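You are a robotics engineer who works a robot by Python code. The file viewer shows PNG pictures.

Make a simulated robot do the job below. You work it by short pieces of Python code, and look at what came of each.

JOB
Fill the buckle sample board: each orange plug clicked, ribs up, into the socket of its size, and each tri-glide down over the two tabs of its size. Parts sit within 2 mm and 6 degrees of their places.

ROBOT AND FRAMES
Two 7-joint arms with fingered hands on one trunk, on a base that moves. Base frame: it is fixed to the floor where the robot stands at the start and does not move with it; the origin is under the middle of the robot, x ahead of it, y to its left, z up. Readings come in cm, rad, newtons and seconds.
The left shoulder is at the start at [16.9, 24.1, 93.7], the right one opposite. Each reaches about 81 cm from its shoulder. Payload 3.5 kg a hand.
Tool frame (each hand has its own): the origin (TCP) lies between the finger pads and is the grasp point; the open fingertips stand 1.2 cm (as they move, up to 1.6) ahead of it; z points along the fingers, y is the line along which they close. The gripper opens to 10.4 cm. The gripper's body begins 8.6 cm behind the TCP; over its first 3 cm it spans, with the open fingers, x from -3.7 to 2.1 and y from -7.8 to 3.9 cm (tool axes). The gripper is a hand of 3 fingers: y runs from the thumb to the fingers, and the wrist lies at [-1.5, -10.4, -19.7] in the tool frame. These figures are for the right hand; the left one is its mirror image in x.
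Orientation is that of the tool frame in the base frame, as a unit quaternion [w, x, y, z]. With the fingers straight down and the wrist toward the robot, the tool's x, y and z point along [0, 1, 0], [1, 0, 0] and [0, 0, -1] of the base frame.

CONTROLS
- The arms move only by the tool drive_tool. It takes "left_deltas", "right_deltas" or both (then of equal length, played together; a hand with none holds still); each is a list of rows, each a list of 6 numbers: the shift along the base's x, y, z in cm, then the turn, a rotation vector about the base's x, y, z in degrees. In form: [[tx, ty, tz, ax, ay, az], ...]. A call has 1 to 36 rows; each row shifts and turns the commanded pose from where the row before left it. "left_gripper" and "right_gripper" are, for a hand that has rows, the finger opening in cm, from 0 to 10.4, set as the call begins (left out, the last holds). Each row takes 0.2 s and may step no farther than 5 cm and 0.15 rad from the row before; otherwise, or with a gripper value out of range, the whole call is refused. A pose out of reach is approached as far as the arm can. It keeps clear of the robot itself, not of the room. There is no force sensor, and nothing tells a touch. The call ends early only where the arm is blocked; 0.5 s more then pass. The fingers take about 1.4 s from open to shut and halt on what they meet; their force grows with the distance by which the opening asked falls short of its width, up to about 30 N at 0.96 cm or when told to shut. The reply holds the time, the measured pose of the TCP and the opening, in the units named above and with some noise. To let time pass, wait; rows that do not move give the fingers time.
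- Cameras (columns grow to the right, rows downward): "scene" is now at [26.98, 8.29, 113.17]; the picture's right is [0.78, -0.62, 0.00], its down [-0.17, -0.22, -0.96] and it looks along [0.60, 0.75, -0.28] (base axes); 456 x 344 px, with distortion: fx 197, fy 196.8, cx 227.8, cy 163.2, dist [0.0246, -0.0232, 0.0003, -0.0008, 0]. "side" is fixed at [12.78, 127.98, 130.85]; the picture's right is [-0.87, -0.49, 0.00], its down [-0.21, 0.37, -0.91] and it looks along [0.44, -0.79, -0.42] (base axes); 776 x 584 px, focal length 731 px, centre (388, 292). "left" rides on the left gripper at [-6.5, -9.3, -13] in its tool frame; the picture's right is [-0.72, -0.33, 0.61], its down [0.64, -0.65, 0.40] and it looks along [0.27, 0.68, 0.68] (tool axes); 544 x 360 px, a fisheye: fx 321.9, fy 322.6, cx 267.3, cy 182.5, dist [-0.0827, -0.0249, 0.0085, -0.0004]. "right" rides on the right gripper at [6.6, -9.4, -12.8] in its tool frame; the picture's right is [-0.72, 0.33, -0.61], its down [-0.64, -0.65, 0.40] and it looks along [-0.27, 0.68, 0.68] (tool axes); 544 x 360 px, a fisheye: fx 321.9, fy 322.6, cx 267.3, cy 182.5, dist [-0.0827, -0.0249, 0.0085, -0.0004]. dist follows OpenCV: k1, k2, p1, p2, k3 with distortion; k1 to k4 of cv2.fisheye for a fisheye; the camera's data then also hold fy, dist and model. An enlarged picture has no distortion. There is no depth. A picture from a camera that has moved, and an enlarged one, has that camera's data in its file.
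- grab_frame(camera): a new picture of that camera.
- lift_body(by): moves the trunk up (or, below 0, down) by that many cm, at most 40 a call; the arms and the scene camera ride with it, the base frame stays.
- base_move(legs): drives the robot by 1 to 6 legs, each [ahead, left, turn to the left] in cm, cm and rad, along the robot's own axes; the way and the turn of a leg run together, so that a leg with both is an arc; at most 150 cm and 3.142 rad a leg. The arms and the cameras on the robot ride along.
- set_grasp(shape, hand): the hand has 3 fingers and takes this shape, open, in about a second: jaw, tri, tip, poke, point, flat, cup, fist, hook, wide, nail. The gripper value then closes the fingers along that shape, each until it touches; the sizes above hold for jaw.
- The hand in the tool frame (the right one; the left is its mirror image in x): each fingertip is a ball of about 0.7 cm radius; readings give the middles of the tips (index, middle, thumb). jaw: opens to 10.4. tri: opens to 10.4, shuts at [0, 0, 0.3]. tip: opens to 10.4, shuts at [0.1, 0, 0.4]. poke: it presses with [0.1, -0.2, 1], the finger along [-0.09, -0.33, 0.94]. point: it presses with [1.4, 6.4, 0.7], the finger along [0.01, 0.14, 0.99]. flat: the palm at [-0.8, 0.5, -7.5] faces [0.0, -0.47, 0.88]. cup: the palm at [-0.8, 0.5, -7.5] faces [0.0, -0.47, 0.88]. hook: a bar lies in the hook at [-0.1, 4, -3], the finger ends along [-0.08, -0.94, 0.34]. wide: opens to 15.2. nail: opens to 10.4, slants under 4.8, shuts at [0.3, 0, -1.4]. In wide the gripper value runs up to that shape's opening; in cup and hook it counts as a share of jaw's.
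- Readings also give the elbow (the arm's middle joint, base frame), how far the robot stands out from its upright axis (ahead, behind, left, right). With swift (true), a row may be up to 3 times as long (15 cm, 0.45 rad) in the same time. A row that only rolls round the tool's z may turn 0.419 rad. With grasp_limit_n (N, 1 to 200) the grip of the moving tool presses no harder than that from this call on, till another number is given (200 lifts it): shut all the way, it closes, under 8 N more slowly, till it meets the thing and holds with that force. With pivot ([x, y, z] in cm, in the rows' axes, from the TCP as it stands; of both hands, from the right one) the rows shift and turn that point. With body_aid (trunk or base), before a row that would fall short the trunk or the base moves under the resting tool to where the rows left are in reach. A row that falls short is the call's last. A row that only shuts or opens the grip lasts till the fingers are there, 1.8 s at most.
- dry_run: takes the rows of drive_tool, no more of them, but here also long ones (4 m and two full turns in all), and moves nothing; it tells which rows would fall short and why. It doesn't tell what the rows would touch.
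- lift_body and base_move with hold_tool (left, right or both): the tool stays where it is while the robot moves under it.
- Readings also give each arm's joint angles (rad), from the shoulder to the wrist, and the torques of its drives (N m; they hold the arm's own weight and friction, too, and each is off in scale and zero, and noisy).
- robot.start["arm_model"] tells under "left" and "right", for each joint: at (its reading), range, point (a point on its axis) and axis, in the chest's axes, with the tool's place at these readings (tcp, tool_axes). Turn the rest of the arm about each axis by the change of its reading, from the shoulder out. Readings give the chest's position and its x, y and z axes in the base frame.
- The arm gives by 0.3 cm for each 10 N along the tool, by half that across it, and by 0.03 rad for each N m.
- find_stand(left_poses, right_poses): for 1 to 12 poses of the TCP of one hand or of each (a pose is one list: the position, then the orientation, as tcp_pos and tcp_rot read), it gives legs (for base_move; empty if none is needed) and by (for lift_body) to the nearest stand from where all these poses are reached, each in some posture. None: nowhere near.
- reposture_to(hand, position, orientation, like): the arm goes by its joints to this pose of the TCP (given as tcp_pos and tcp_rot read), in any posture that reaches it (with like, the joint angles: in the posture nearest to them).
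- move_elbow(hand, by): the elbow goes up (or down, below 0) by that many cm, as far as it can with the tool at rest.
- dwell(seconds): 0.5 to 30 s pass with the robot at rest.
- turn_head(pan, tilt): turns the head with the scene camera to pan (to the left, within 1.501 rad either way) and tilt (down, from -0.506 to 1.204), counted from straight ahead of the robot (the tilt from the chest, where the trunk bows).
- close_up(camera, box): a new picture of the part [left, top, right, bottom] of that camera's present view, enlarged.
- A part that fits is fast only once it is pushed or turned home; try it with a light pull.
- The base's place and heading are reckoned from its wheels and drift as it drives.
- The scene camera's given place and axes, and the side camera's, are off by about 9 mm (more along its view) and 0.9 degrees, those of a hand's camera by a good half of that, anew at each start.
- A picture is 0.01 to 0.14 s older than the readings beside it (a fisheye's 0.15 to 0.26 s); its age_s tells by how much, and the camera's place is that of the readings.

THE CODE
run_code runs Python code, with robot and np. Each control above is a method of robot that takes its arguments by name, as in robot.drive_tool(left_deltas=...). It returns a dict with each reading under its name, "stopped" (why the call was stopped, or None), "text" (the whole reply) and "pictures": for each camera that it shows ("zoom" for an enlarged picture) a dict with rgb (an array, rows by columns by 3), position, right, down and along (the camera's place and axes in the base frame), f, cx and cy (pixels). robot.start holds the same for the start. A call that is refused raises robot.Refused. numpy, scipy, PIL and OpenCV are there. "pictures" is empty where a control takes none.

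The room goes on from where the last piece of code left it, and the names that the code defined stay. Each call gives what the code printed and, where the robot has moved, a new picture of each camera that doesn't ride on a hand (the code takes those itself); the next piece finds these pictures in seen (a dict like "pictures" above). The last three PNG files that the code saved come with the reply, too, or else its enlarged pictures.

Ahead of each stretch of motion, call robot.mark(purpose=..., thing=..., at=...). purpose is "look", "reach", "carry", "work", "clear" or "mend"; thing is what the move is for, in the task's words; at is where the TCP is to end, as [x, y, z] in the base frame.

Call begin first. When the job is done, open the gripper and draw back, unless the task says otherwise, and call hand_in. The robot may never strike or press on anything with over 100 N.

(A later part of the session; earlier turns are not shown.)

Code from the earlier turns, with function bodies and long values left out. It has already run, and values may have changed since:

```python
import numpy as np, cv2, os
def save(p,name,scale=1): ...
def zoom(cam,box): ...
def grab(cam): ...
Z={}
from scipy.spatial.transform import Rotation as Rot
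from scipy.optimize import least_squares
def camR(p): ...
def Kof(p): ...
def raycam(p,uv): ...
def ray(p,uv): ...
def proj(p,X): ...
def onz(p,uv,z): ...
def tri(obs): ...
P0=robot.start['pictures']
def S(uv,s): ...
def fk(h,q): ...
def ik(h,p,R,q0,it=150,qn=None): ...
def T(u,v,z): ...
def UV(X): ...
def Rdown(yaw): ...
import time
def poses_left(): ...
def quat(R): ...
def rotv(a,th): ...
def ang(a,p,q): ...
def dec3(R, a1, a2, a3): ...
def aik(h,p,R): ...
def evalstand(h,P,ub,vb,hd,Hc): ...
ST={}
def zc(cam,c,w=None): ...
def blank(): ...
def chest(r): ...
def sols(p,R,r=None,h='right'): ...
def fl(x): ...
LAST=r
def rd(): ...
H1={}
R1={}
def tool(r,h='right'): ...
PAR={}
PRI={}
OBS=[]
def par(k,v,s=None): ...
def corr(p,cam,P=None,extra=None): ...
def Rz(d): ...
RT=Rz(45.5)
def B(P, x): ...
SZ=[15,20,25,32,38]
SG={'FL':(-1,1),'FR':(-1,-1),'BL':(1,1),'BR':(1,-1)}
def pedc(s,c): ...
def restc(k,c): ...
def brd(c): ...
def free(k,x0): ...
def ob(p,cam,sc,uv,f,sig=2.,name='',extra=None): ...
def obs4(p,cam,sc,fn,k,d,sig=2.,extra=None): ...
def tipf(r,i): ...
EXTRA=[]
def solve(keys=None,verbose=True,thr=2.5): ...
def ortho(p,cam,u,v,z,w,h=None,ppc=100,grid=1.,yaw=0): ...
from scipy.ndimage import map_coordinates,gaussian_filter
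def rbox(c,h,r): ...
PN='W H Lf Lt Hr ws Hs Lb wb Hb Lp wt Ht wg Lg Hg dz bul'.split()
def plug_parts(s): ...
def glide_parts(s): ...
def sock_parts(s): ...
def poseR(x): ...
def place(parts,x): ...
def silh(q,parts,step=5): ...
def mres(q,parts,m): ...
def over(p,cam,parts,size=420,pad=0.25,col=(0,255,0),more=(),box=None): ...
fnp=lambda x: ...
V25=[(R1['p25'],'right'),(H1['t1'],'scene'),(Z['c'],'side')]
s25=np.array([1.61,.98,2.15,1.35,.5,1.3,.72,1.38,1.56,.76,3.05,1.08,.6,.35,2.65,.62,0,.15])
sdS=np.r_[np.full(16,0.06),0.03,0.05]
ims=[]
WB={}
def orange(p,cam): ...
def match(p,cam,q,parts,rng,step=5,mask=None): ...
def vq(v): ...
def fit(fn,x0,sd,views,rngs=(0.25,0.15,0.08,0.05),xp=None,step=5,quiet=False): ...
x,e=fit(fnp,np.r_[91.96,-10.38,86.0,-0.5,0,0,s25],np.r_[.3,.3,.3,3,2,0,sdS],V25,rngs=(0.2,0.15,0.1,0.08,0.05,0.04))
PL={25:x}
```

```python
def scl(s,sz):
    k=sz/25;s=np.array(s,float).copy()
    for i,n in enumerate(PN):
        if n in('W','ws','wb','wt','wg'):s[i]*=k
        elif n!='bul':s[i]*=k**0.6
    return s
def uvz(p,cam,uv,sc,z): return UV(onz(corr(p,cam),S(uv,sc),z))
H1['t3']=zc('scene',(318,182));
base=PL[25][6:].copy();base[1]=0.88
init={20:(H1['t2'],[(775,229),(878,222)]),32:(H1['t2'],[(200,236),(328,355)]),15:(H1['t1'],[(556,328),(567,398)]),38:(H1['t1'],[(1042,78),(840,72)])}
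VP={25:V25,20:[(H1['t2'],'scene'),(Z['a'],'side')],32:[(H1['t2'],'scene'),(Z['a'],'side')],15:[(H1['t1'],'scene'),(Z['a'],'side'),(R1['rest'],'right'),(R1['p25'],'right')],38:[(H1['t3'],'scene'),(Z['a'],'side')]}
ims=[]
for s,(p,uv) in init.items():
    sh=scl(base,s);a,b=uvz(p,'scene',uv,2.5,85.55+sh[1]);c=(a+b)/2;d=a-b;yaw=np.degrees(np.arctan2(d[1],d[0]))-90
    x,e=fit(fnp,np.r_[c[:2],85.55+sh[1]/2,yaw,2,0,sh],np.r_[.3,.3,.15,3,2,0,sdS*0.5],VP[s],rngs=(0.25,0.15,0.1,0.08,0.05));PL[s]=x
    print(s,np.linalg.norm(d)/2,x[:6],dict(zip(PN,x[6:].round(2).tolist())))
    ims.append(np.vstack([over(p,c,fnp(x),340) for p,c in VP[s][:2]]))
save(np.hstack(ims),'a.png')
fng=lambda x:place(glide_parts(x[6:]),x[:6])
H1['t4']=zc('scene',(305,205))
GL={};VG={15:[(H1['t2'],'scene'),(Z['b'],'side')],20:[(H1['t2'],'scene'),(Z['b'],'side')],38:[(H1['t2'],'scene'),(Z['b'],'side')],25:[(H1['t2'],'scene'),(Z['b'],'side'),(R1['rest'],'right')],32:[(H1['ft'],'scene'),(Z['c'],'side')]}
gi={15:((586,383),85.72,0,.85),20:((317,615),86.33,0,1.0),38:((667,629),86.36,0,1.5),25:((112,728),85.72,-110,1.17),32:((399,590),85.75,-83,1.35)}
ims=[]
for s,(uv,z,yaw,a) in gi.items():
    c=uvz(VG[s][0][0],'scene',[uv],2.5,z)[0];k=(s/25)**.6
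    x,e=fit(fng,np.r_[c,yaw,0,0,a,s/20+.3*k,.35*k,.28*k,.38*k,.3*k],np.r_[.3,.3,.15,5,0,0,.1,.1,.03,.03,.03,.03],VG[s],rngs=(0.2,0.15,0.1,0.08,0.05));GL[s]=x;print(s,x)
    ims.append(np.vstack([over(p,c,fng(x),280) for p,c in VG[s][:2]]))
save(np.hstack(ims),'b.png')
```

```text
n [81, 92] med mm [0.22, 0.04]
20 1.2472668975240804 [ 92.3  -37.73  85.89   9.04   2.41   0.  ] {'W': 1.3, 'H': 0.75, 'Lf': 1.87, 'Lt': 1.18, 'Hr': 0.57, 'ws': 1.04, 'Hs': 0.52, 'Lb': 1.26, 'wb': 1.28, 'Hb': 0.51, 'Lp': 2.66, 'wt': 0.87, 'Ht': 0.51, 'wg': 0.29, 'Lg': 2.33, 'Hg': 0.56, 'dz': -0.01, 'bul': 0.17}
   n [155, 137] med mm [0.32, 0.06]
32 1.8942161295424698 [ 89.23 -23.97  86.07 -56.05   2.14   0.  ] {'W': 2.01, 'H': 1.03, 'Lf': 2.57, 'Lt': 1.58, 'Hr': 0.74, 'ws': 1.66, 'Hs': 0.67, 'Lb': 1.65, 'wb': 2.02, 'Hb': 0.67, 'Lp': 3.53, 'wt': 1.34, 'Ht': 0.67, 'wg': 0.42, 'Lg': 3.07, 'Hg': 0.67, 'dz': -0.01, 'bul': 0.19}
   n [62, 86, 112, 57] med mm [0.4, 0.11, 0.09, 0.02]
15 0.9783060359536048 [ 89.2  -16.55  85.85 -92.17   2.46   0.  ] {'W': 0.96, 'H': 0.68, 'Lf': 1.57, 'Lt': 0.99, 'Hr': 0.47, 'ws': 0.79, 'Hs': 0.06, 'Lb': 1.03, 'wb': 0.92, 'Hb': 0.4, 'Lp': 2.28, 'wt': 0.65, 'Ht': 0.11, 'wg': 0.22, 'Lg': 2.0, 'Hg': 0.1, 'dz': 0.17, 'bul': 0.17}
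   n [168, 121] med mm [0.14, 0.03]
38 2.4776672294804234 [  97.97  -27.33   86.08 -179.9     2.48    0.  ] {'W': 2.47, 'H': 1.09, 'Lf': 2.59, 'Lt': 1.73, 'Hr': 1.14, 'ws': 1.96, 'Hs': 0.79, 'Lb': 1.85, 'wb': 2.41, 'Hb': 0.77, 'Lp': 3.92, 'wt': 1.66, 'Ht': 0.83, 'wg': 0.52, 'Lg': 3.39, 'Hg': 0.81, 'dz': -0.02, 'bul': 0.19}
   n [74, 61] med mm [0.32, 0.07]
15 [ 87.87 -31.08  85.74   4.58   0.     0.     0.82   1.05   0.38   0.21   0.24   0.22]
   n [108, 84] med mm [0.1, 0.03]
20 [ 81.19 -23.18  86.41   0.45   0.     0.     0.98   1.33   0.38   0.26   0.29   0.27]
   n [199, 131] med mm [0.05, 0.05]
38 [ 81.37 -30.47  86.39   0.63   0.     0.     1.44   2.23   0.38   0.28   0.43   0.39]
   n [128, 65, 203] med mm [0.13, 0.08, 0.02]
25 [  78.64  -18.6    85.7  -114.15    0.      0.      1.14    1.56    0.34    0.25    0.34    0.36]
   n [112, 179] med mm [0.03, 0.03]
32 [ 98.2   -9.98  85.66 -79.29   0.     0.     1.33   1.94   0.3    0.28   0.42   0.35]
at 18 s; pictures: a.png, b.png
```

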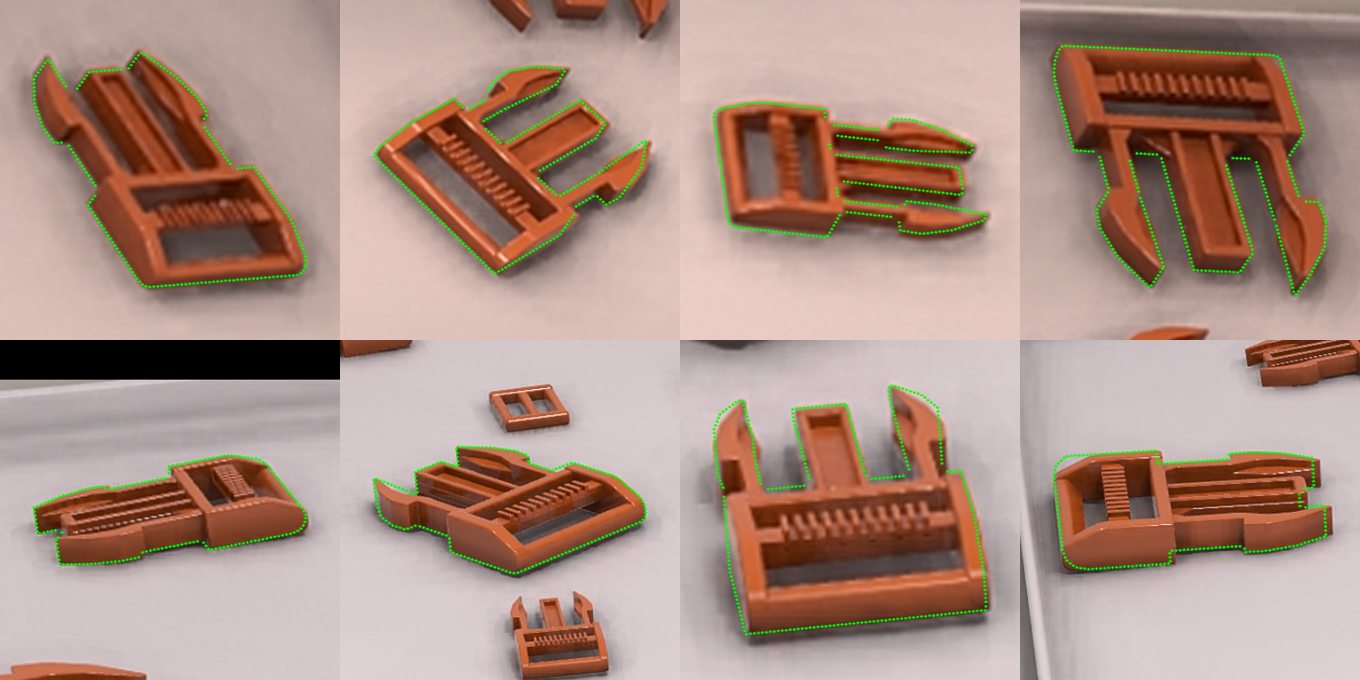

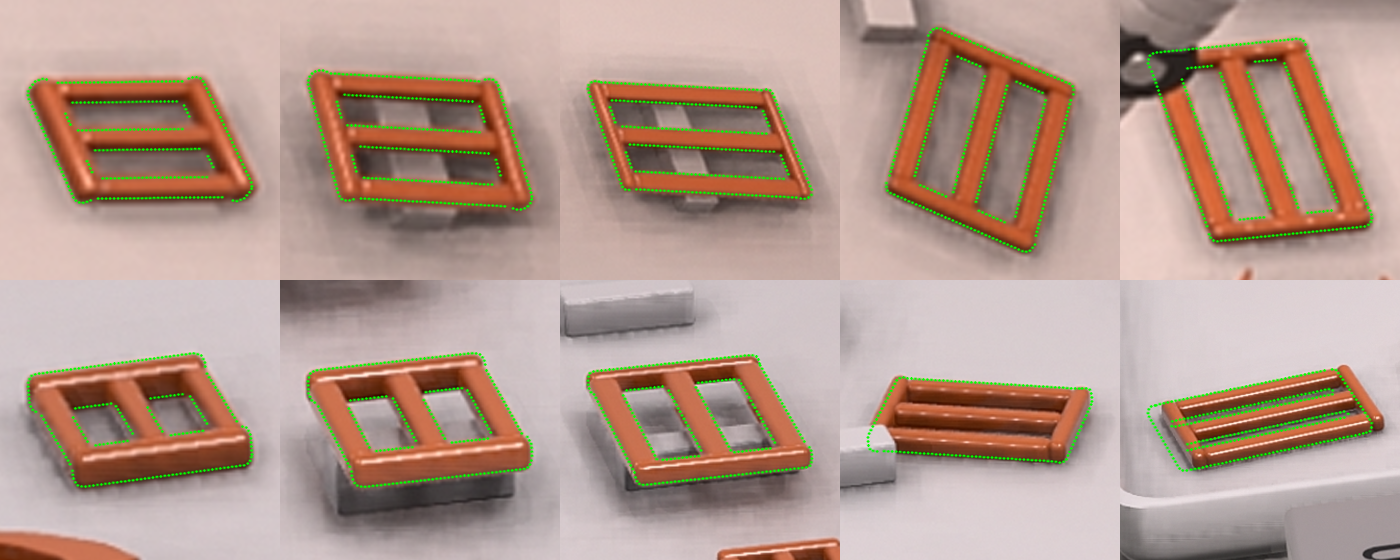

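```python
for s,d in {32:dict(FL=(731,650),FR=(905,657),BR=(937,598)),25:dict(FL=(409,635),FR=(552,641),BR=(593,590)),20:dict(FL=(99,620),FR=(210,625),BR=(253,582))}.items():obs4(Z['j'],'scene0',2.5,pedc,s,d,3)
for s,d in {15:dict(FL=(236,567),FR=(297,570),BR=(345,539)),20:dict(FL=(534,580),FR=(621,584),BR=(668,547))}.items():obs4(Z['k'],'scene0',2.5,pedc,s,d,3)
for c,uv in dict(FL=(77,518),FR=(994,552),BR=(1081,368)).items():ob(Z['s1'],'scene0',2.5,uv,brd(c),2.5,'b'+c)
ob(Z['s2'],'scene0',2.5,(651,431),lambda P:RT@P['g15c'],2,'g15');ob(Z['s2'],'scene0',2.5,(389,514),lambda P:RT@P['g25c'],2,'g25')
obs4(Z['s2'],'scene0',2.5,restc,1,dict(FL=(196,484),FR=(215,485),BL=(199,457),BR=(217,457)))
solve(verbose=['cam','board'])
fns=lambda x:place(sock_parts(x[6:]),x[:6])
SK={};VS={15:[(ST['sd6'],'side'),(H1['b1'],'scene'),(Z['k'],'scene0')],20:[(ST['sd6'],'side'),(H1['b1'],'scene'),(Z['k'],'scene0')],25:[(ST['sd5'],'side'),(H1['b2'],'scene'),(Z['j'],'scene0')],32:[(ST['sd4'],'side'),(H1['b2'],'scene'),(Z['j'],'scene0')],38:[(ST['sd4'],'side'),(H1['b2'],'scene'),(ST['sc2'],'scene0'),(R1['tip'],'right')]}
mouth={15:(267,283),20:(434,298),25:(605,315),32:(778,333),38:(957,350)}
ims=[]
for s in SZ:
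    k=(s/25)**.6;c=uvz(H1['bw'],'scene',[mouth[s]],2.5,88.3)[0];print(s,c,UV(B(PAR,[12,PAR[f'ped{s}'][1],0])))
    side={15:(760,680),20:(648,170)}
    if s in side: print(tri([(corr(H1['bw'],'scene'),S(mouth[s],2.5)),(corr(Z['k'],'scene0'),S({15:(604,327),20:(860,340)}[s],2.5))])[0]@RT)
    x,e=fit(fns,np.r_[c,PAR['board'][2],0,0,s*.0648,1.0*k,1.25*k,3.0*k,3.5*k],np.r_[.3,.3,.3,0,0,0,.05,.05,.05,.05,.05],VS[s],rngs=(0.3,0.2,0.15,0.1,0.08,0.05));SK[s]=x;print(s,x)
    ims.append(np.vstack([over(p,c,fns(x),280) for p,c in VS[s][:3]]))
save(np.hstack(ims),'a.png')
```

```text
rms 12.18 [('right', '25FL', [-3.0, 0.5]), ('scene0', '32FL', [-4.0, 0.1]), ('scene0', '32FR', [-13.1, -0.6]), ('scene0', '32BR', [-32.9, 0.9]), ('scene0', '25FL', [-13.2, -0.3]), ('scene0', '25FR', [-18.6, -0.8]), ('scene0', '25BR', [-36.7, -0.3]), ('scene0', '20FL', [-40.5, -1.1]), ('scene0', '20FR', [-41.0, -1.4]), ('scene0', '20BR', [-55.5, -2.1]), ('scene0', '15FL', [14.9, 0.5]), ('scene0', '15FR', [24.3, 0.5]), ('scene0', '15BR', [12.0, -2.3]), ('scene0', '20FL', [61.6, 2.8]), ('scene0', '20FR', [69.2, 2.8]), ('scene0', '20BR', [53.3, 0.1]), ('scene0', 'bFL', [-0.2, 3.9]), ('scene0', 'bFR', [62.8, 0.9]), ('scene0', 'bBR', [-28.8, -1.1]), ('scene0', 'g15', [-87.3, 2.0]), ('scene0', 'g25', [1.7, -3.9]), ('scene0', '1FL', [29.7, -0.2]), ('scene0', '1FR', [26.5, -0.6]), ('scene0', '1BL', [16.3, 1.0]), ('scene0', '1BR', [13.6, 1.3])]
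cam_side [ 1.55 -0.36  0.27 -0.36 -1.39 -0.71] [0.53 0.16 0.64 0.11 0.31 0.22]
cam_scene [ 0.4   0.42 -1.36  0.13 -1.21 -0.07] [0.29 0.32 0.39 0.28 0.26 0.25]
cam_scene0 [-41.47  -3.09   1.22  -3.02  29.75  -5.15] [1.19 0.6  0.85 0.5  1.02 0.22]
cam_right [ 0.9   0.18  0.65  0.5  -0.22 -0.85] [0.09 0.09 0.12 0.22 0.21 0.29]
board [76.95 -0.07  1.67] [0.1  0.1  0.33]
15 [91.63 34.99 88.3 ] [87.93 34.96  0.  ]
[89.96 32.59 88.85]
   n [90, 21, 1] med mm [0.05, 0.47, 1.11]
15 [91.44 35.06 88.34  1.67  0.    0.    1.02  0.75  0.99  2.14  2.6 ]
20 [91.4  27.55 88.3 ] [88.15 27.46  0.  ]
[91.06 26.67 87.92]
   n [93, 29, 0] med mm [0.06, 0.26, None]
20 [91.16 27.59 88.35  1.67  0.    0.    1.35  0.88  1.17  2.58  3.11]
25 [91.09 20.06 88.3 ] [88.37 19.96  0.  ]
   n [91, 39, 0] med mm [0.05, 0.24, None]
25 [90.94 20.13 88.36  1.67  0.    0.    1.64  1.07  1.33  2.97  3.56]
32 [90.74 12.63 88.3 ] [88.59 12.51  0.  ]
   n [75, 61, 1] med mm [0.06, 0.15, 0.95]
32 [90.61 12.65 88.41  1.67  0.    0.    2.08  1.34  1.53  3.47  4.12]
38 [90.47  5.12 88.3 ] [88.8   5.09  0.  ]
   n [98, 80, 13, 51] med mm [0.07, 0.45, 0.22, 0.02]
38 [90.35  5.17 88.37  1.67  0.    0.    2.47  1.33  1.76  3.82  4.6 ]
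at 18 s; pictures: a.png
```

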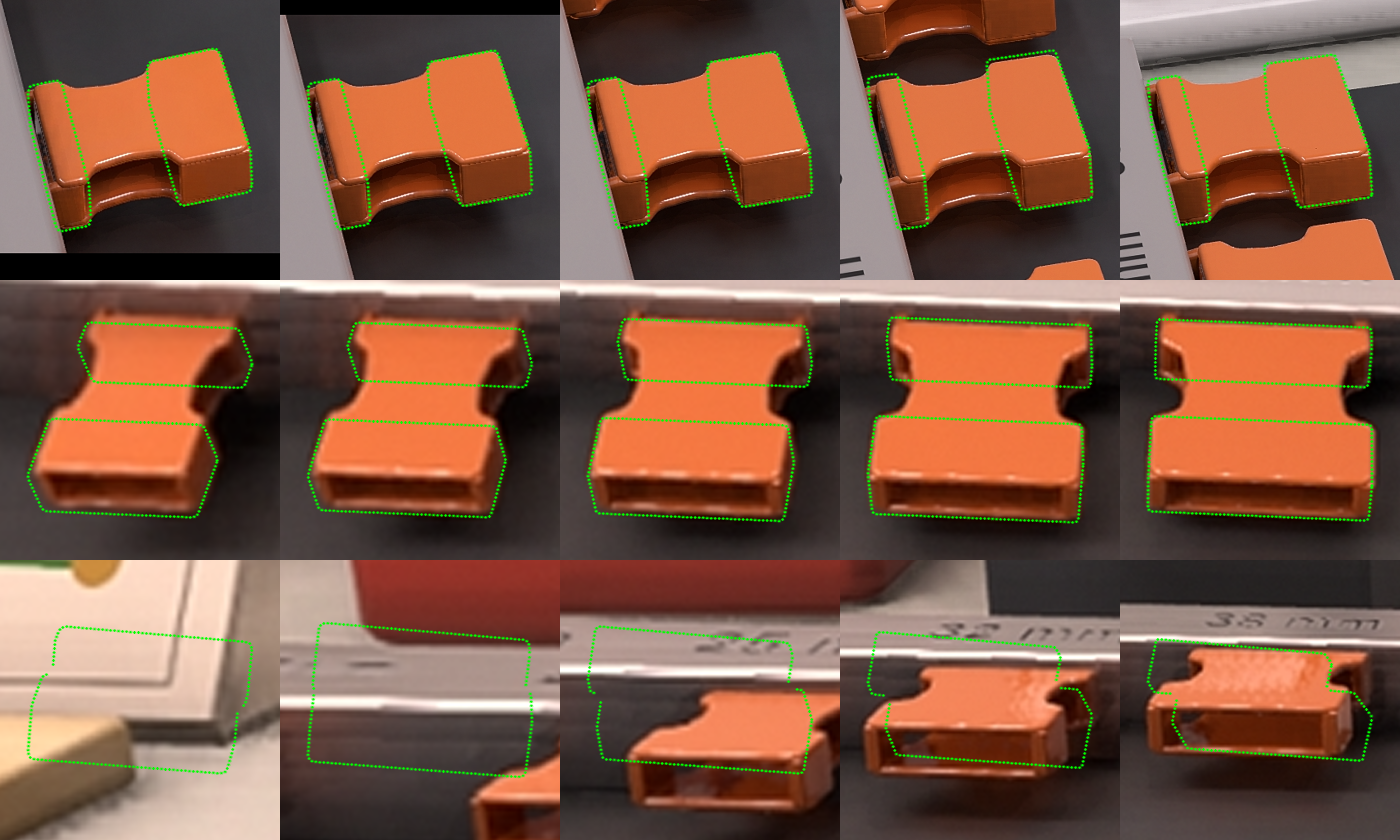

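```python
OBS[:]=[o for o in OBS if o[0] is not Z['j']]
for s,d in {38:dict(FL=(731,650),FR=(905,657),BR=(937,598)),32:dict(FL=(409,635),FR=(552,641),BR=(593,590)),25:dict(FL=(99,620),FR=(210,625),BR=(253,582))}.items():obs4(Z['j'],'scene0',2.5,pedc,s,d,3)
PAR['cam_scene0'][:]=0;PAR['cam_side'][:]=0
solve(verbose=['cam','board','z','bsz'])
ims=[]
for s in SZ:
    k=(s/25)**.6;c=uvz(H1['bw'],'scene',[mouth[s]],2.5,88.3)[0]
    x,e=fit(fns,np.r_[c,PAR['board'][2],0,0,s*.0648,1.0*k,1.25*k,3.0*k,3.5*k],np.r_[.3,.3,.3,0,0,0,.05,.05,.05,.05,.05],VS[s],rngs=(0.3,0.2,0.15,0.1,0.08,0.05));SK[s]=x;print(s,x,UV(B(PAR,[x[0]-PAR['board'][0],PAR[f'ped{s}'][1],0])))
    ims.append(np.vstack([over(p,c,fns(x),280) for p,c in VS[s][:3]]))
save(np.hstack(ims),'a.png')
```

```text
rms 0.61 [('right', '25FL', [-2.8, 0.6])]
cam_side [ 0.38 -0.28  0.38 -0.36 -0.73 -0.58] [0.44 0.16 0.65 0.1  0.26 0.21]
cam_scene [ 0.3   0.37 -1.07  0.22 -1.02  0.46] [0.27 0.31 0.39 0.27 0.24 0.2 ]
cam_scene0 [-0.1  -0.01 -1.06 -0.15 -0.95  0.34] [0.37 0.4  0.44 0.36 0.31 0.1 ]
cam_right [ 0.81  0.04  0.7   0.07  0.14 -0.5 ] [0.08 0.08 0.11 0.19 0.2  0.25]
board [77.09  0.03  1.16] [0.1  0.09 0.28]
zb [86.61] [0.1]
zp [87.21] [0.09]
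bsz [21.67 39.38] [0.18 0.27]
zr [86.09] [0.1]
ztray [2916.4] [0.]
   n [90, 21, 20] med mm [0.05, 0.56, 0.66]
15 [91.95 34.95 88.37  1.16  0.    0.    0.99  0.81  0.99  2.14  2.59] [91.25 34.88  0.  ]
   n [94, 29, 21] med mm [0.04, 0.41, 0.58]
20 [91.59 27.51 88.37  1.16  0.    0.    1.32  0.92  1.16  2.56  3.1 ] [91.04 27.44  0.  ]
   n [93, 39, 26] med mm [0.05, 0.17, 0.21]
25 [91.27 20.05 88.36  1.16  0.    0.    1.61  1.09  1.37  2.93  3.54] [90.87 20.    0.  ]
   n [76, 45, 27] med mm [0.03, 0.15, 0.14]
32 [90.83 12.59 88.35  1.16  0.    0.    2.07  1.24  1.68  3.48  4.12] [90.58 12.56  0.  ]
   n [93, 76, 28, 50] med mm [0.06, 0.58, 0.22, 0.04]
38 [90.52  5.14 88.38  1.16  0.    0.    2.46  1.3   1.71  3.83  4.59] [90.42  5.13  0.  ]
at 18 s; pictures: a.png
```

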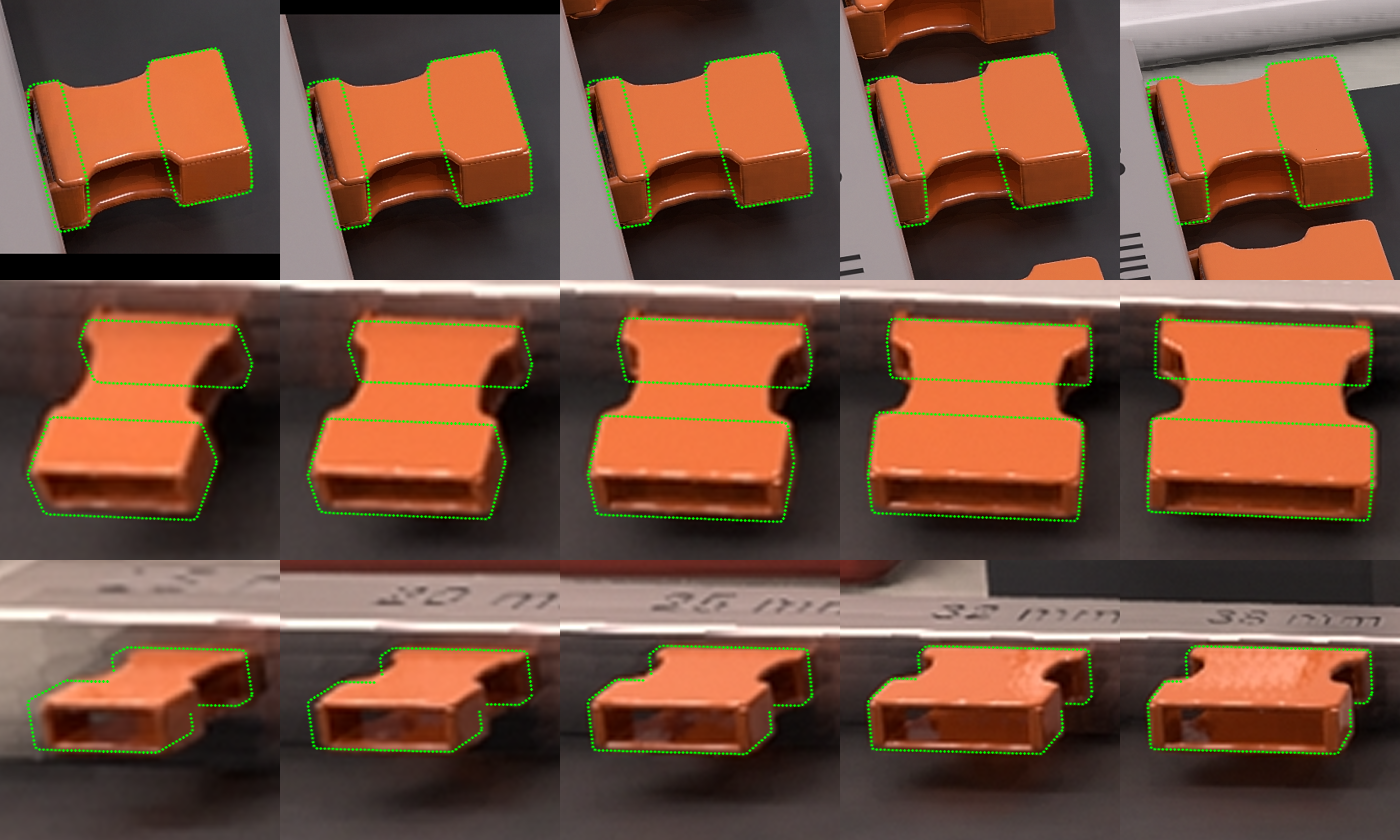

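```python
class Tr(dict):
    def __getitem__(s,k): s.used.add(k);return dict.__getitem__(s,k)
def gn(blocks,keys=None,it=4,c=2.0):
    deps=[]
    for b in blocks:
        t=Tr(PAR);t.used=set();b(t);deps.append([k for k in t.used if keys is None or k in keys])
    ks=sorted(set(sum(deps,[])));off=dict(zip(ks,np.r_[0,np.cumsum([len(PAR[k]) for k in ks])]));N=sum(len(PAR[k]) for k in ks)
    for _ in range(it):
        Hs=np.zeros((N,N));g=np.zeros(N)
        for b,dp in zip(blocks,deps):
            if not dp:continue
            r=b(PAR)
            if len(r)==0:continue
            J=[];ix=[]
            for k in dp:
                for j in range(len(PAR[k])):
                    PAR[k][j]+=1e-4;J.append((b(PAR)-r)/1e-4);PAR[k][j]-=1e-4;ix.append(off[k]+j)
            J=np.array(J).T;w=getattr(b,'w',1)/(1+(r/c)**2) if not getattr(b,'quad',0) else np.ones(len(r))
            Hs[np.ix_(ix,ix)]+=J.T@(J*w[:,None]);g[ix]+=J.T@(w*r)
        for k in ks:
            sl=slice(off[k],off[k]+len(PAR[k]))
            if k in PRI:
                m,s=PRI[k];Hs[sl,sl]+=np.diag(1/s**2);g[sl]+=(PAR[k]-m)/s**2
        Hs+=1e-3*np.eye(N);d=-np.linalg.solve(Hs,g)
        for k in ks:PAR[k]=PAR[k]+d[off[k]:off[k]+len(PAR[k])]
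    sd=np.sqrt(np.diag(np.linalg.inv(Hs)));return {k:sd[off[k]:off[k]+len(PAR[k])] for k in ks}
def corr(p,cam,P=None,extra=None):
    P=PAR if P is None else P;d=P['cam_'+cam].copy()
    extra=extra or p.get('extra')
    if extra: d=d+P[extra]
    if '_R' not in p:
        U_,_,Vt=np.linalg.svd(camR(p));p['_R']=U_@Vt
    Rc=p['_R'];q={k:p[k] for k in('f','cx','cy','fy','dist','model') if k in p}
    q['position']=p['position']+Rc@d[:3];Rc=Rc@cv2.Rodrigues(np.radians(d[3:]))[0]
    q['right'],q['down'],q['along']=Rc.T;return q
def pblock(o): return lambda P:(proj(corr(o[0],o[1],P,o[6]),o[3](P))[0]-o[2])/o[4]
PAR['ztray']=np.array([85.53])
# shared shapes
par('psh',[1.62,.9,2.12,1.35,.6,1.3,.6,1.43,1.58,3.04,1.08,.35,2.63,.17],[.1,.1,.1,.1,.03,.1,.1,.1,.1,.1,.1,.1,.1,.05])
par('pex',[1,.6,.6,.6,.6,1,.6,.6,1,.6,1,1,.6,0],[.1]*13+[.01])
def pshape(P,s):
    W,H,Lf,Lt,Hr,ws,Hp,Lb,wb,Lp,wt,wg,Lg,bul=P['psh']*(s/25)**P['pex']
    return np.array([W,H,Lf,Lt,Hr,ws,Hp,Lb,wb,Hp,Lp,wt,Hp,wg,Lg,Hp,0,bul])
par('ppitch',2.3,1)
for s in SZ:
    par(f'p{s}',PL[s][[0,1,3]]);par(f'g{s}',GL[s][[0,1,3]]);k=(s/25)**.6
    par(f'gs{s}',[PAR[f'ped{s}'][2]+.02,s/20+.31,.37,.27,.35*k,.33*k],[.05,.05,.03,.03,.03,.03])
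    par(f's{s}',[SK[s][0]-PAR['board'][0]+(SK[s][1])*np.radians(1.16),0,0],[1,.02,.02]);par(f'ss{s}',SK[s][6:],.1)
PAR['g32'][0]-=0.2
par('zs',88.36)
def ppose(P,s): x=P[f'p{s}'];return np.array([x[0],x[1],P['ztray'][0]+pshape(P,s)[1]/2,x[2],P['ppitch'][0],0])
def gpose(P,s): x=P[f'g{s}'];return np.array([x[0],x[1],(P['zr'][0] if s in(20,38) else P['ztray'][0])+P[f'gs{s}'][2]/2,x[2],0,0])
def spose(P,s): x=P[f's{s}'];return np.r_[RT.T@B(P,[x[0],P[f'ped{s}'][1]+x[1],P['zs'][0]+x[2]]),P['board'][2],0,0]
def Mp(s): return lambda P:place(plug_parts(pshape(P,s)),ppose(P,s))
def Mg(s): return lambda P:place(glide_parts(P[f'gs{s}']),gpose(P,s))
def Ms(s): return lambda P:place(sock_parts(P[f'ss{s}']),spose(P,s))
for cam in WB:
    for bg in 'tb':par(f'dil_{cam}{bg}',0,0.5)
SIL=[]
for s in SZ:
    for v in VP[s]+[(ST['sc4'],'scene0')]*0:SIL.append((Mp(s),v,'t',f'p{s}'))
    for v in VG[s]:SIL.append((Mg(s),v,'t',f'g{s}'))
    for v in VS[s]:SIL.append((Ms(s),v,'b',f's{s}'))
def sblock(fn,v,bg,rg):
    q=corr(v[0],v[1]);parts=fn(PAR);k=q['f']/((parts[0].mean(0)-q['position'])@q['along'])
    m=match(v[0],v[1],q,parts,max(2,rg*k),3 if 'scene' in v[1] else 5,v[2] if len(v)>2 else None);sg=max(0.5,k*max(0.015,rg/5))
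    f=lambda P:(mres(corr(v[0],v[1],P),fn(P),m)+P[f'dil_{v[1]}{bg}'][0])/sg
    f.w=min(1,25/max(len(m),1));f.mm=sg/k*10;return f
def joint(rgs,keys=None,show=('cam','board','z','dil','ppitch')):
    for rg in rgs:
        sb=[sblock(fn,v,bg,rg) for fn,v,bg,_ in SIL];pb=[pblock(o) for o in OBS]
        sd=gn(sb+pb+EXTRA,keys,it=2)
    print('pts',np.sqrt(np.mean([b(PAR)**2 for b in pb])).round(2),[(o[1],o[5],b(PAR).round(1).tolist()) for o,b in zip(OBS,pb) if np.abs(b(PAR)).max()>2.5])
    print('sil mm',' '.join(f"{n}/{v[1]}:{np.median(np.abs(b(PAR)))*b.mm:.2f}" for b,(_,v,_,n) in zip(sb,SIL) if len(b(PAR))))
    for k in sd:
        if k.startswith(show):print(k,PAR[k],sd[k])
t=time.time();joint([0.25,0.15,0.1,0.07,0.05]);print(time.time()-t)
for s in SZ:print(s,ppose(PAR,s),gpose(PAR,s),spose(PAR,s),PAR[f'ss{s}'],PAR[f'gs{s}'])
print(PAR['psh'],PAR['pex']);blank()
```

```text
pts 0.71 [('right', '25FL', [-3.6, 0.6]), ('scene', 'p25L', [2.8, -1.7])]
sil mm p15/scene:0.09 p15/side:0.08 p15/right:0.12 p15/right:0.03 g15/scene:0.09 g15/side:0.03 s15/side:0.09 s15/scene:0.18 s15/scene0:0.20 p20/scene:0.12 p20/side:0.05 g20/scene:0.09 g20/side:0.04 s20/side:0.07 s20/scene:0.13 s20/scene0:0.16 p25/right:0.11 p25/scene:0.10 p25/side:0.03 g25/scene:0.08 g25/side:0.05 g25/right:0.04 s25/side:0.06 s25/scene:0.12 s25/scene0:0.19 p32/scene:0.24 p32/side:0.10 g32/scene:0.09 g32/side:0.05 s32/side:0.03 s32/scene:0.10 s32/scene0:0.10 p38/scene:0.11 p38/side:0.08 g38/scene:0.06 g38/side:0.03 s38/side:0.16 s38/scene:0.20 s38/scene0:0.10 s38/right:0.06
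board [77.07  0.18  0.81] [0.07 0.07 0.24]
cam_right [ 0.73 -0.    0.74  0.03  0.27  0.05] [0.05 0.06 0.09 0.16 0.13 0.17]
cam_scene [ 0.1  -0.27 -1.03 -0.31 -0.89  0.8 ] [0.19 0.1  0.27 0.07 0.17 0.18]
cam_scene0 [-0.04 -0.08 -0.99 -0.2  -1.04  0.54] [0.29 0.12 0.3  0.09 0.24 0.07]
cam_side [-0.2  -0.44 -0.06 -0.45 -0.31 -0.38] [0.37 0.06 0.4  0.02 0.22 0.11]
dil_rightb [0.63] [0.41]
dil_rightt [-0.64] [0.13]
dil_scene0b [0.25] [0.11]
dil_sceneb [0.34] [0.11]
dil_scenet [-0.18] [0.06]
dil_sideb [-0.02] [0.34]
dil_sidet [-0.35] [0.13]
ppitch [2.4] [0.08]
zb [86.68] [0.07]
zp [87.27] [0.06]
zr [86.2] [0.06]
zs [88.42] [0.06]
ztray [85.52] [0.06]
33.100966453552246
15 [ 89.16 -16.47  85.84 -91.91   2.4    0.  ] [ 87.82 -30.91  85.72   4.31   0.     0.  ] [92.21 35.02 88.43  0.81  0.    0.  ] [0.96 0.87 1.   2.09 2.61] [0.84 1.08 0.4  0.27 0.26 0.25]
20 [ 92.22 -37.43  85.9    9.04   2.4    0.  ] [ 81.14 -23.07  86.41   0.45   0.     0.  ] [91.78 27.55 88.42  0.81  0.    0.  ] [1.28 0.99 1.18 2.55 3.11] [1.   1.33 0.41 0.28 0.31 0.3 ]
25 [ 91.92 -10.34  85.96  -0.4    2.4    0.  ] [  78.62  -18.51   85.71 -114.12    0.      0.  ] [91.41 20.1  88.42  0.81  0.    0.  ] [1.6  1.1  1.35 2.91 3.56] [1.15 1.57 0.37 0.28 0.37 0.37]
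32 [ 89.15 -23.83  86.03 -55.89   2.4    0.  ] [ 97.97  -9.81  85.72 -79.14   0.     0.  ] [90.91 12.65 88.4   0.81  0.    0.  ] [2.05 1.21 1.61 3.5  4.14] [1.33 1.9  0.4  0.26 0.43 0.37]
38 [  97.83  -27.08   86.08 -180.19    2.4     0.  ] [ 81.32 -30.3   86.4    0.64   0.     0.  ] [90.54  5.18 88.41  0.81  0.    0.  ] [2.45 1.36 1.71 3.79 4.56] [1.46 2.22 0.4  0.27 0.45 0.43]
[1.61 0.87 2.15 1.38 0.58 1.29 0.61 1.38 1.57 3.1  1.06 0.35 2.7  0.21] [1.01 0.61 0.61 0.6  0.66 1.   0.61 0.64 1.   0.59 0.98 1.   0.59 0.  ]
at 18 s; pictures: z.png
```

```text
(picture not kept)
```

```python
CMD={'p':T(89.5,-10.2,98),'R':Rdown(45.5+92)}
def Rtool(yaw,pitch=0,roll=0):
    # tool y at yaw (table frame); pitch about tool y, roll about tool x
    return Rdown(45.5+yaw)@Rot.from_euler('YX',[pitch,roll],degrees=True).as_matrix()
def rows_to(wps,speed=3.0,rspeed=7.5,ease=True,nmin=1):
    # wps: list of (pos(base),R); smooth polyline, evenly timed
    P=[CMD['p']]+[np.array(w[0],float) for w in wps];Rs=[CMD['R']]+[w[1] for w in wps]
    seg=[max(np.linalg.norm(P[i+1]-P[i])/speed,np.degrees(Rot.from_matrix(Rs[i+1]@Rs[i].T).magnitude())/rspeed,1e-6) for i in range(len(wps))]
    cum=np.r_[0,np.cumsum(seg)];tot=cum[-1]
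    n=max(nmin,int(np.ceil(tot+(1.5 if ease and tot>1.5 else 0)-1e-6)))
    w=np.ones(n)
    if ease and n>=4:w[0]=0.55;w[-1]=0.35;w[-2]=0.7
    s=np.cumsum(w)/w.sum()*tot;out=[];pp,RR=P[0],Rs[0]
    for t in s:
        i=min(np.searchsorted(cum,t-1e-9,side='right')-1,len(seg)-1);f=min(1,(t-cum[i])/seg[i])
        p=P[i]+f*(P[i+1]-P[i]);R=Rot.from_rotvec(f*Rot.from_matrix(Rs[i+1]@Rs[i].T).as_rotvec()).as_matrix()@Rs[i]
        out.append(fl(np.r_[p-pp,np.degrees(Rot.from_matrix(R@RR.T).as_rotvec())]));pp,RR=p,R
    return out
def state(r):
    p,R=tool(r);e=np.degrees(Rot.from_matrix(R@CMD['R'].T).as_rotvec())@RT
    print('t',r['t'],'stop',r['stopped'],'tcp',UV(p),'err',UV(p-CMD['p']),e,'open',r['right_opening'],'tips',r['right_fingertips'],'\n q',r['right_joint angles'],'elbow',UV(r['right_elbow']),'tq',r['right_joint torques'],'chest z',r['chest position'][2])
    ex=[l for l in r['text'].split('\n') if not l.startswith(('t:','left_','right_','trunk travel','robot x','stands','chest','head pan'))]
    if ex:print(ex)
def drive(rows,grip=None,show=True,**kw):
    global LAST
    if grip is not None:kw['right_gripper']=float(grip)
    r=robot.drive_tool(right_deltas=rows,**kw);LAST=r
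    for w in rows:
        CMD['p']=CMD['p']+np.array(w[:3]);CMD['R']=Rot.from_rotvec(np.radians(w[3:])).as_matrix()@CMD['R']
    if show:state(r)
    return r
def go(wps,grip=None,speed=3.0,rspeed=7.5,nmin=1,hold=0,**kw):
    return drive(rows_to(wps,speed,rspeed,nmin=nmin)+[[0.]*6]*hold,grip,**kw)
def dry(wps,speed=3.0,rspeed=7.5):
    t=robot.dry_run(right_deltas=rows_to(wps,speed,rspeed))['text'];print(t);return t
r=robot.set_grasp(shape='tip',hand='right');LAST=r;state(r)
x=ppose(PAR,25);g25p=np.array(x[:3])+poseR(x)@[-1.0,0,0];print(g25p)
r=go([(T(g25p[0],g25p[1],88.6),Rtool(90+x[3]))],grip=4.4,speed=2.0)
```

```text
t 19.1 stop None tcp [ 89.53 -10.15  98.04] err [0.03 0.05 0.04] [ 0.04  0.11 -0.21] open 9.79 tips [[0.05, 5.86, 0.23], [-0.96, -0.4, -4.65], [0.03, -5.98, 0.21]] 
 q [-0.339, 0.986, 0.473, 1.932, 1.566, -1.332, -0.901] elbow [ 68.9  -37.2  114.34] tq [4.37, 6.6, 6.63, 3.03, 0.38, 0.35, -0.04] chest z 129.54
[ 90.92 -10.34  86.  ]
t 20.9 stop None tcp [ 90.99 -10.26  88.51] err [ 0.07  0.08 -0.09] [ 0.27 -0.24  0.19] open 4.25 tips [[0.02, 2.92, 0.45], [-0.92, -0.48, -4.78], [0.01, -3.02, 0.23]] 
 q [-0.239, 0.883, 0.248, 1.7, 1.471, -1.19, -1.086] elbow [ 68.26 -34.88 110.78] tq [4.86, 6.59, 6.27, 3.83, 0.34, 0.33, -0.02] chest z 129.54
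["right joints allow a turn about the tool's z of: [5.236, -2.618]"]
at 21 s; pictures: scene, side
```

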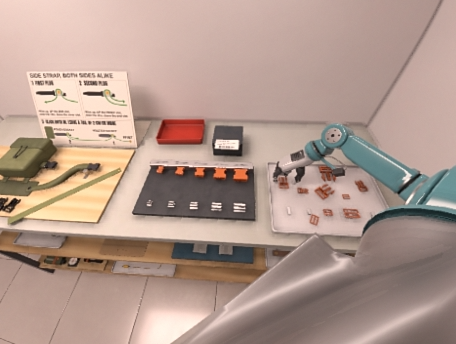

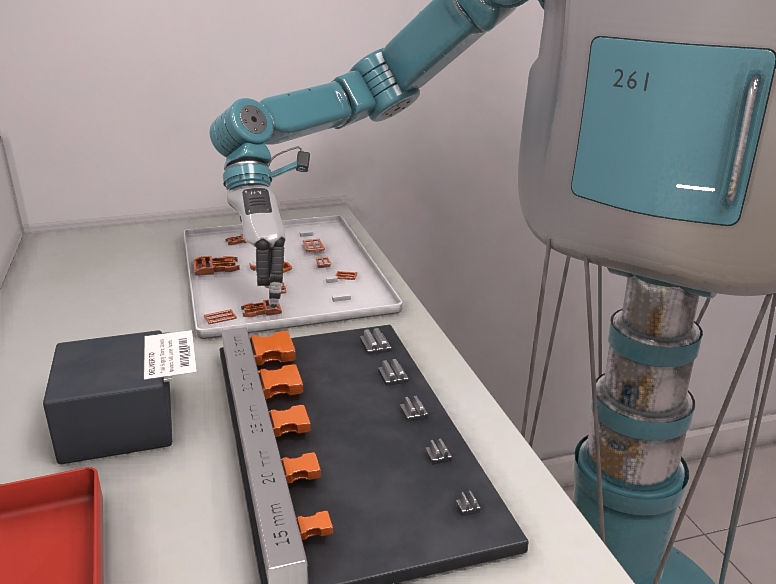

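```python
BASE={}
def look(X,cams=('side','scene','right'),wr=None):
    out={}
    for cam in cams:
        g=grab(cam);uv=proj(corr(g,cam),X)[0]
        out[cam]=zc(cam,uv,wr if cam=='right' and wr else (100 if cam=='right' else None))
    return out
def balls(r,idx=(0,2),rad=(0.7,0.7,0.8)):
    p,R=tool(r);th=np.array([[np.cos(a)*np.cos(b),np.sin(a)*np.cos(b),np.sin(b)] for a in np.radians(np.arange(0,360,15)) for b in np.radians(np.arange(-75,76,15))])
    return [p+R@np.array(r['right_fingertips'][i])+rad[i]*th for i in idx]
def show(L,parts,more=(),name='a.png',size=500,box=None,pad=0.2,col=(0,255,0)):
    box=np.concatenate(parts+[v for m in more for v in m[0]]) if box is None else box
    save(np.hstack([over(p,c.split('#')[0],parts,size,pad,col=col,more=more,box=box) for c,p in L.items()]),name)
L=look(T(91.5,-10.3,87),wr=150)
show(L,Mp(25)(PAR),[(balls(LAST),(0,255,255))])
save(grab('right'),'b.png',1.5);LK={'p25h':(L,LAST)}
```

```text
at 21 s; pictures: a.png, b.png
```

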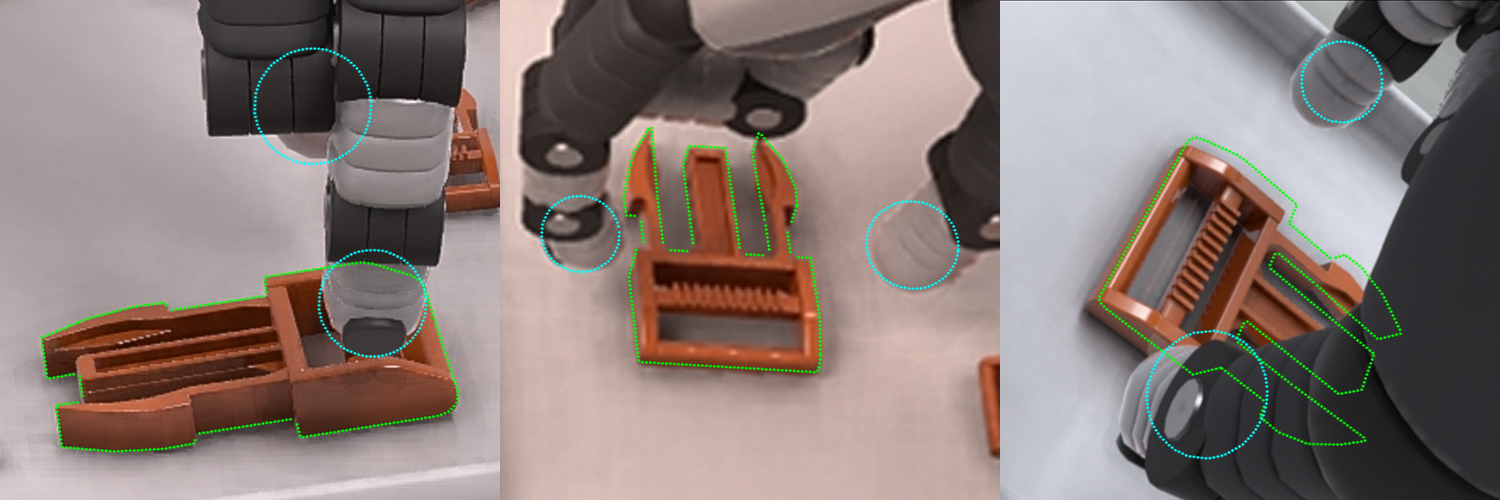

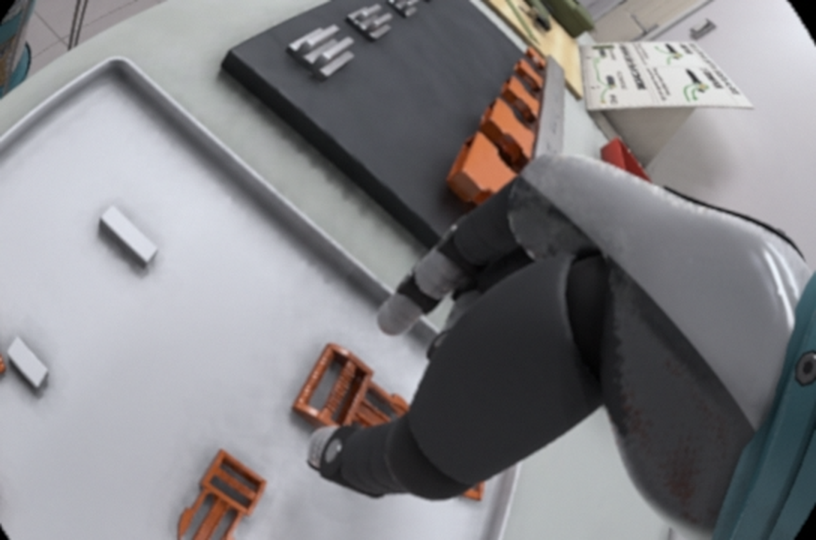

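```python
R2={}
R2['idx']=zc('right',(268,205),90);R2['th']=zc('right',(220,295),90);R2['rest']=zc('right',(60,200),130);R2['tab']=zc('right',(225,50),100);R2['p15']=zc('right',(148,320),90);R2['s38']=zc('right',(325,105),90);R2['p25']=zc('right',(230,258),90)
save(np.hstack([cv2.resize(R2[k]['rgb'],None,fx=1.25,fy=1.25,interpolation=cv2.INTER_CUBIC) for k in('idx','th')]),'a.png')
save(np.hstack([cv2.resize(R2[k]['rgb'],None,fx=1.25,fy=1.25,interpolation=cv2.INTER_CUBIC) for k in('rest','tab')]),'b.png')
p,R=tool(LAST);tips=p+np.array(LAST['right_fingertips'])@R.T
print(proj(corr(R2['idx'],'right'),tips)*1.25,proj(corr(R2['th'],'right'),tips)*1.25+[680,0])
print(R.T@(R2['idx']['position']-p),(R.T@camR(R2['idx'])).T.round(4).tolist())
for c in SG:print(c,proj(corr(R2['rest'],'right'),restc(1,c)(PAR))*1.25,proj(corr(R2['rest'],'right'),restc(2,c)(PAR))*1.25,proj(corr(R2['tab'],'right'),pedc(38,c)(PAR))*1.25+[680,0],proj(corr(R2['tab'],'right'),pedc(32,c)(PAR))*1.25+[680,0])
```

```text
[[ 330.44  374.83]
 [ 839.7   595.05]
 [  33.51 1063.27]] [[1342.49 -240.62]
 [1752.3   -63.4 ]
 [1103.54  313.39]]
[  6.76  -9.43 -12.82] [[-0.7191, 0.329, -0.612], [-0.6413, -0.6532, 0.4027], [-0.2672, 0.682, 0.6808]]
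FL [[486.98 123.28]] [[141.7 402.2]] [[987.1  158.23]] [[1154.59   68.83]]
FR [[453.34 145.48]] [[ 75.93 448.29]] [[873.72 225.62]] [[1090.17  107.9 ]]
BL [[608.52 214.1 ]] [[263.37 470.26]] [[1120.77  296.46]] [[1252.84  176.69]]
BR [[580.88 238.4 ]] [[206.68 517.71]] [[1025.87  376.57]] [[1197.43  222.85]]
at 21 s; pictures: a.png, b.png
```

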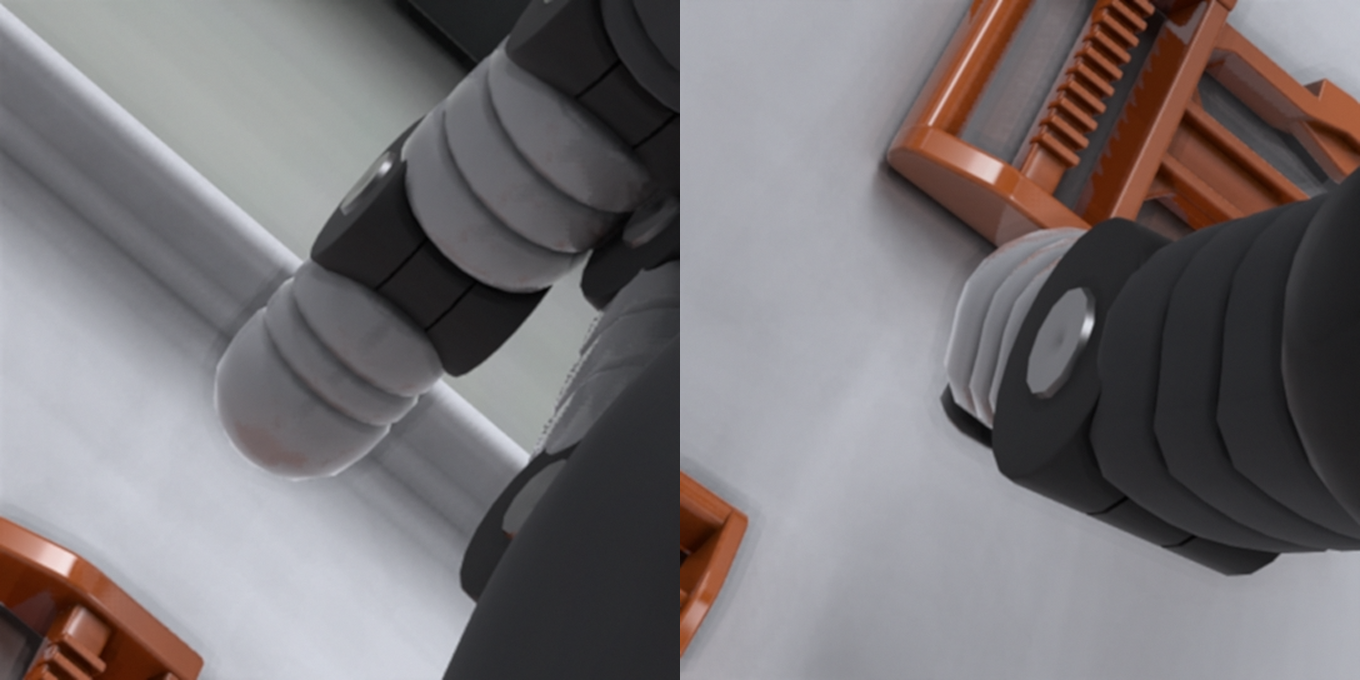

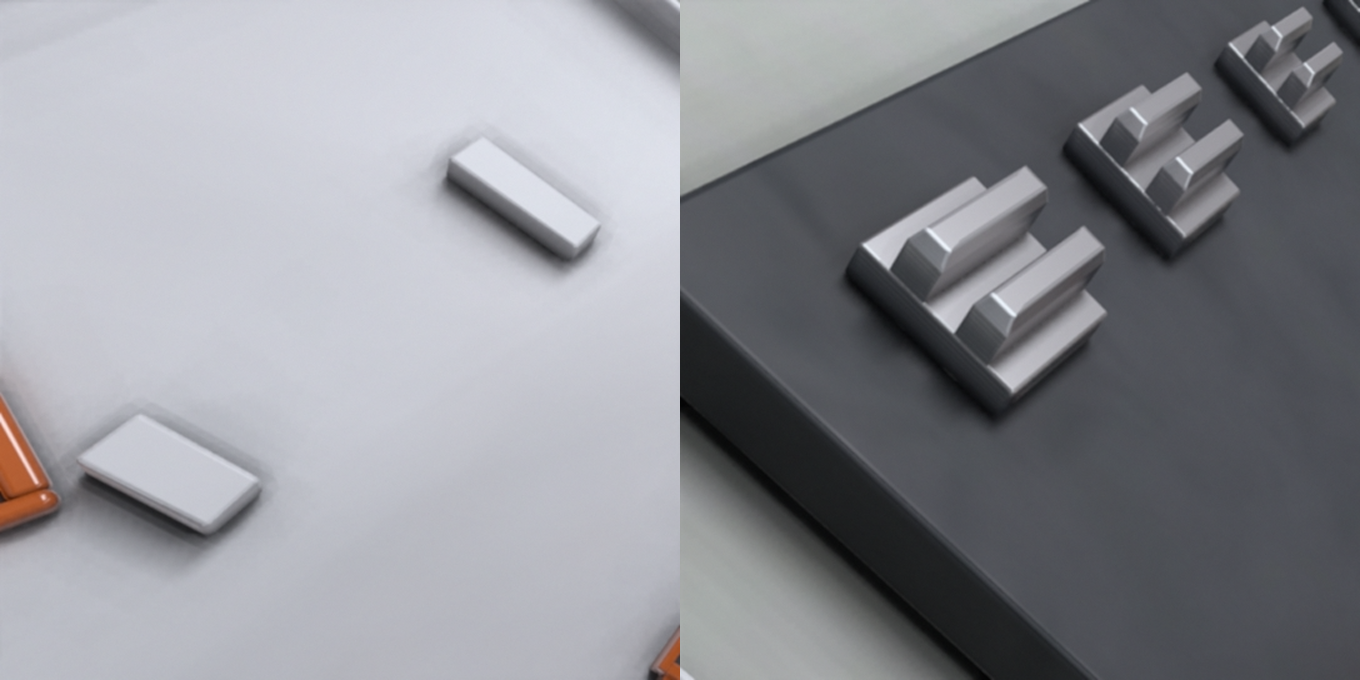

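```python
def fkw(r):
    c,Rc=chest(r);pp,RR,_,_=fk('right',r['right_joint angles']);U_,_,Vt=np.linalg.svd(Rc@RR);return c+Rc@pp,U_@Vt
r1={'right_tcp_pos':[69.98,56.73,98.04],'right_tcp_rot':[0,-.401,.916,.001],'right_joint angles':[-0.34,0.984,0.475,1.934,1.566,-1.332,-0.901],'chest position':[25.27,30.89,129.54],'chest axes':[[0.1184,0.9907,-0.0668],[-0.9929,0.1187,0.0],[0.0079,0.0663,0.9978]]}
print(LAST['right_tcp_pos'],LAST['right_tcp_rot'])
for r,pic in[(r1,R1['tip']),(LAST,R2['idx'])]:
    p,R=tool(r);pf,Rf=fkw(r)
    print('fk-tcp',UV(pf-p),np.degrees(Rot.from_matrix(Rf@R.T).as_rotvec())@RT)
    print(' cam in fk',Rf.T@(pic['position']-pf),np.degrees(Rot.from_matrix(Rf.T@camR(pic)).as_rotvec()),' cam in tcp',R.T@(pic['position']-p),np.degrees(Rot.from_matrix(R.T@camR(pic)).as_rotvec()),pic['age_s'])
r0=robot.start;p,R=tool(r0);pic=P0['right'];print(R.T@(pic['position']-p),np.degrees(Rot.from_matrix(R.T@camR(pic)).as_rotvec()))
print(H1['t1']['position'],H1['t1']['along'].tolist(),L['scene']['position'],L['scene']['along'].tolist())
blank()
```

```text
[71.09, 57.71, 88.51] [0.001, -0.385, 0.923, 0.003]
fk-tcp [-0.03 -0.07 -0.07] [ 0.1  -0.12  0.03]
 cam in fk [  6.63  -9.29 -12.89] [-38.78  47.96 134.46]  cam in tcp [  6.68  -9.38 -12.79] [-38.94  48.02 134.34] 0.195
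fk-tcp [-0.03 -0.12 -0.05] [-0.1   0.07  0.04]
 cam in fk [  6.75  -9.32 -12.84] [-38.83  47.83 134.35]  cam in tcp [  6.76  -9.43 -12.82] [-38.7   47.74 134.37] 0.182
[  6.72  -9.54 -12.65] [-38.93  47.81 134.39]
[ 30.97  39.25 143.93] [0.4249, 0.5058, -0.7507] [ 30.98  39.25 143.93] [0.4249, 0.5057, -0.7508]
at 21 s; pictures: z.png
```

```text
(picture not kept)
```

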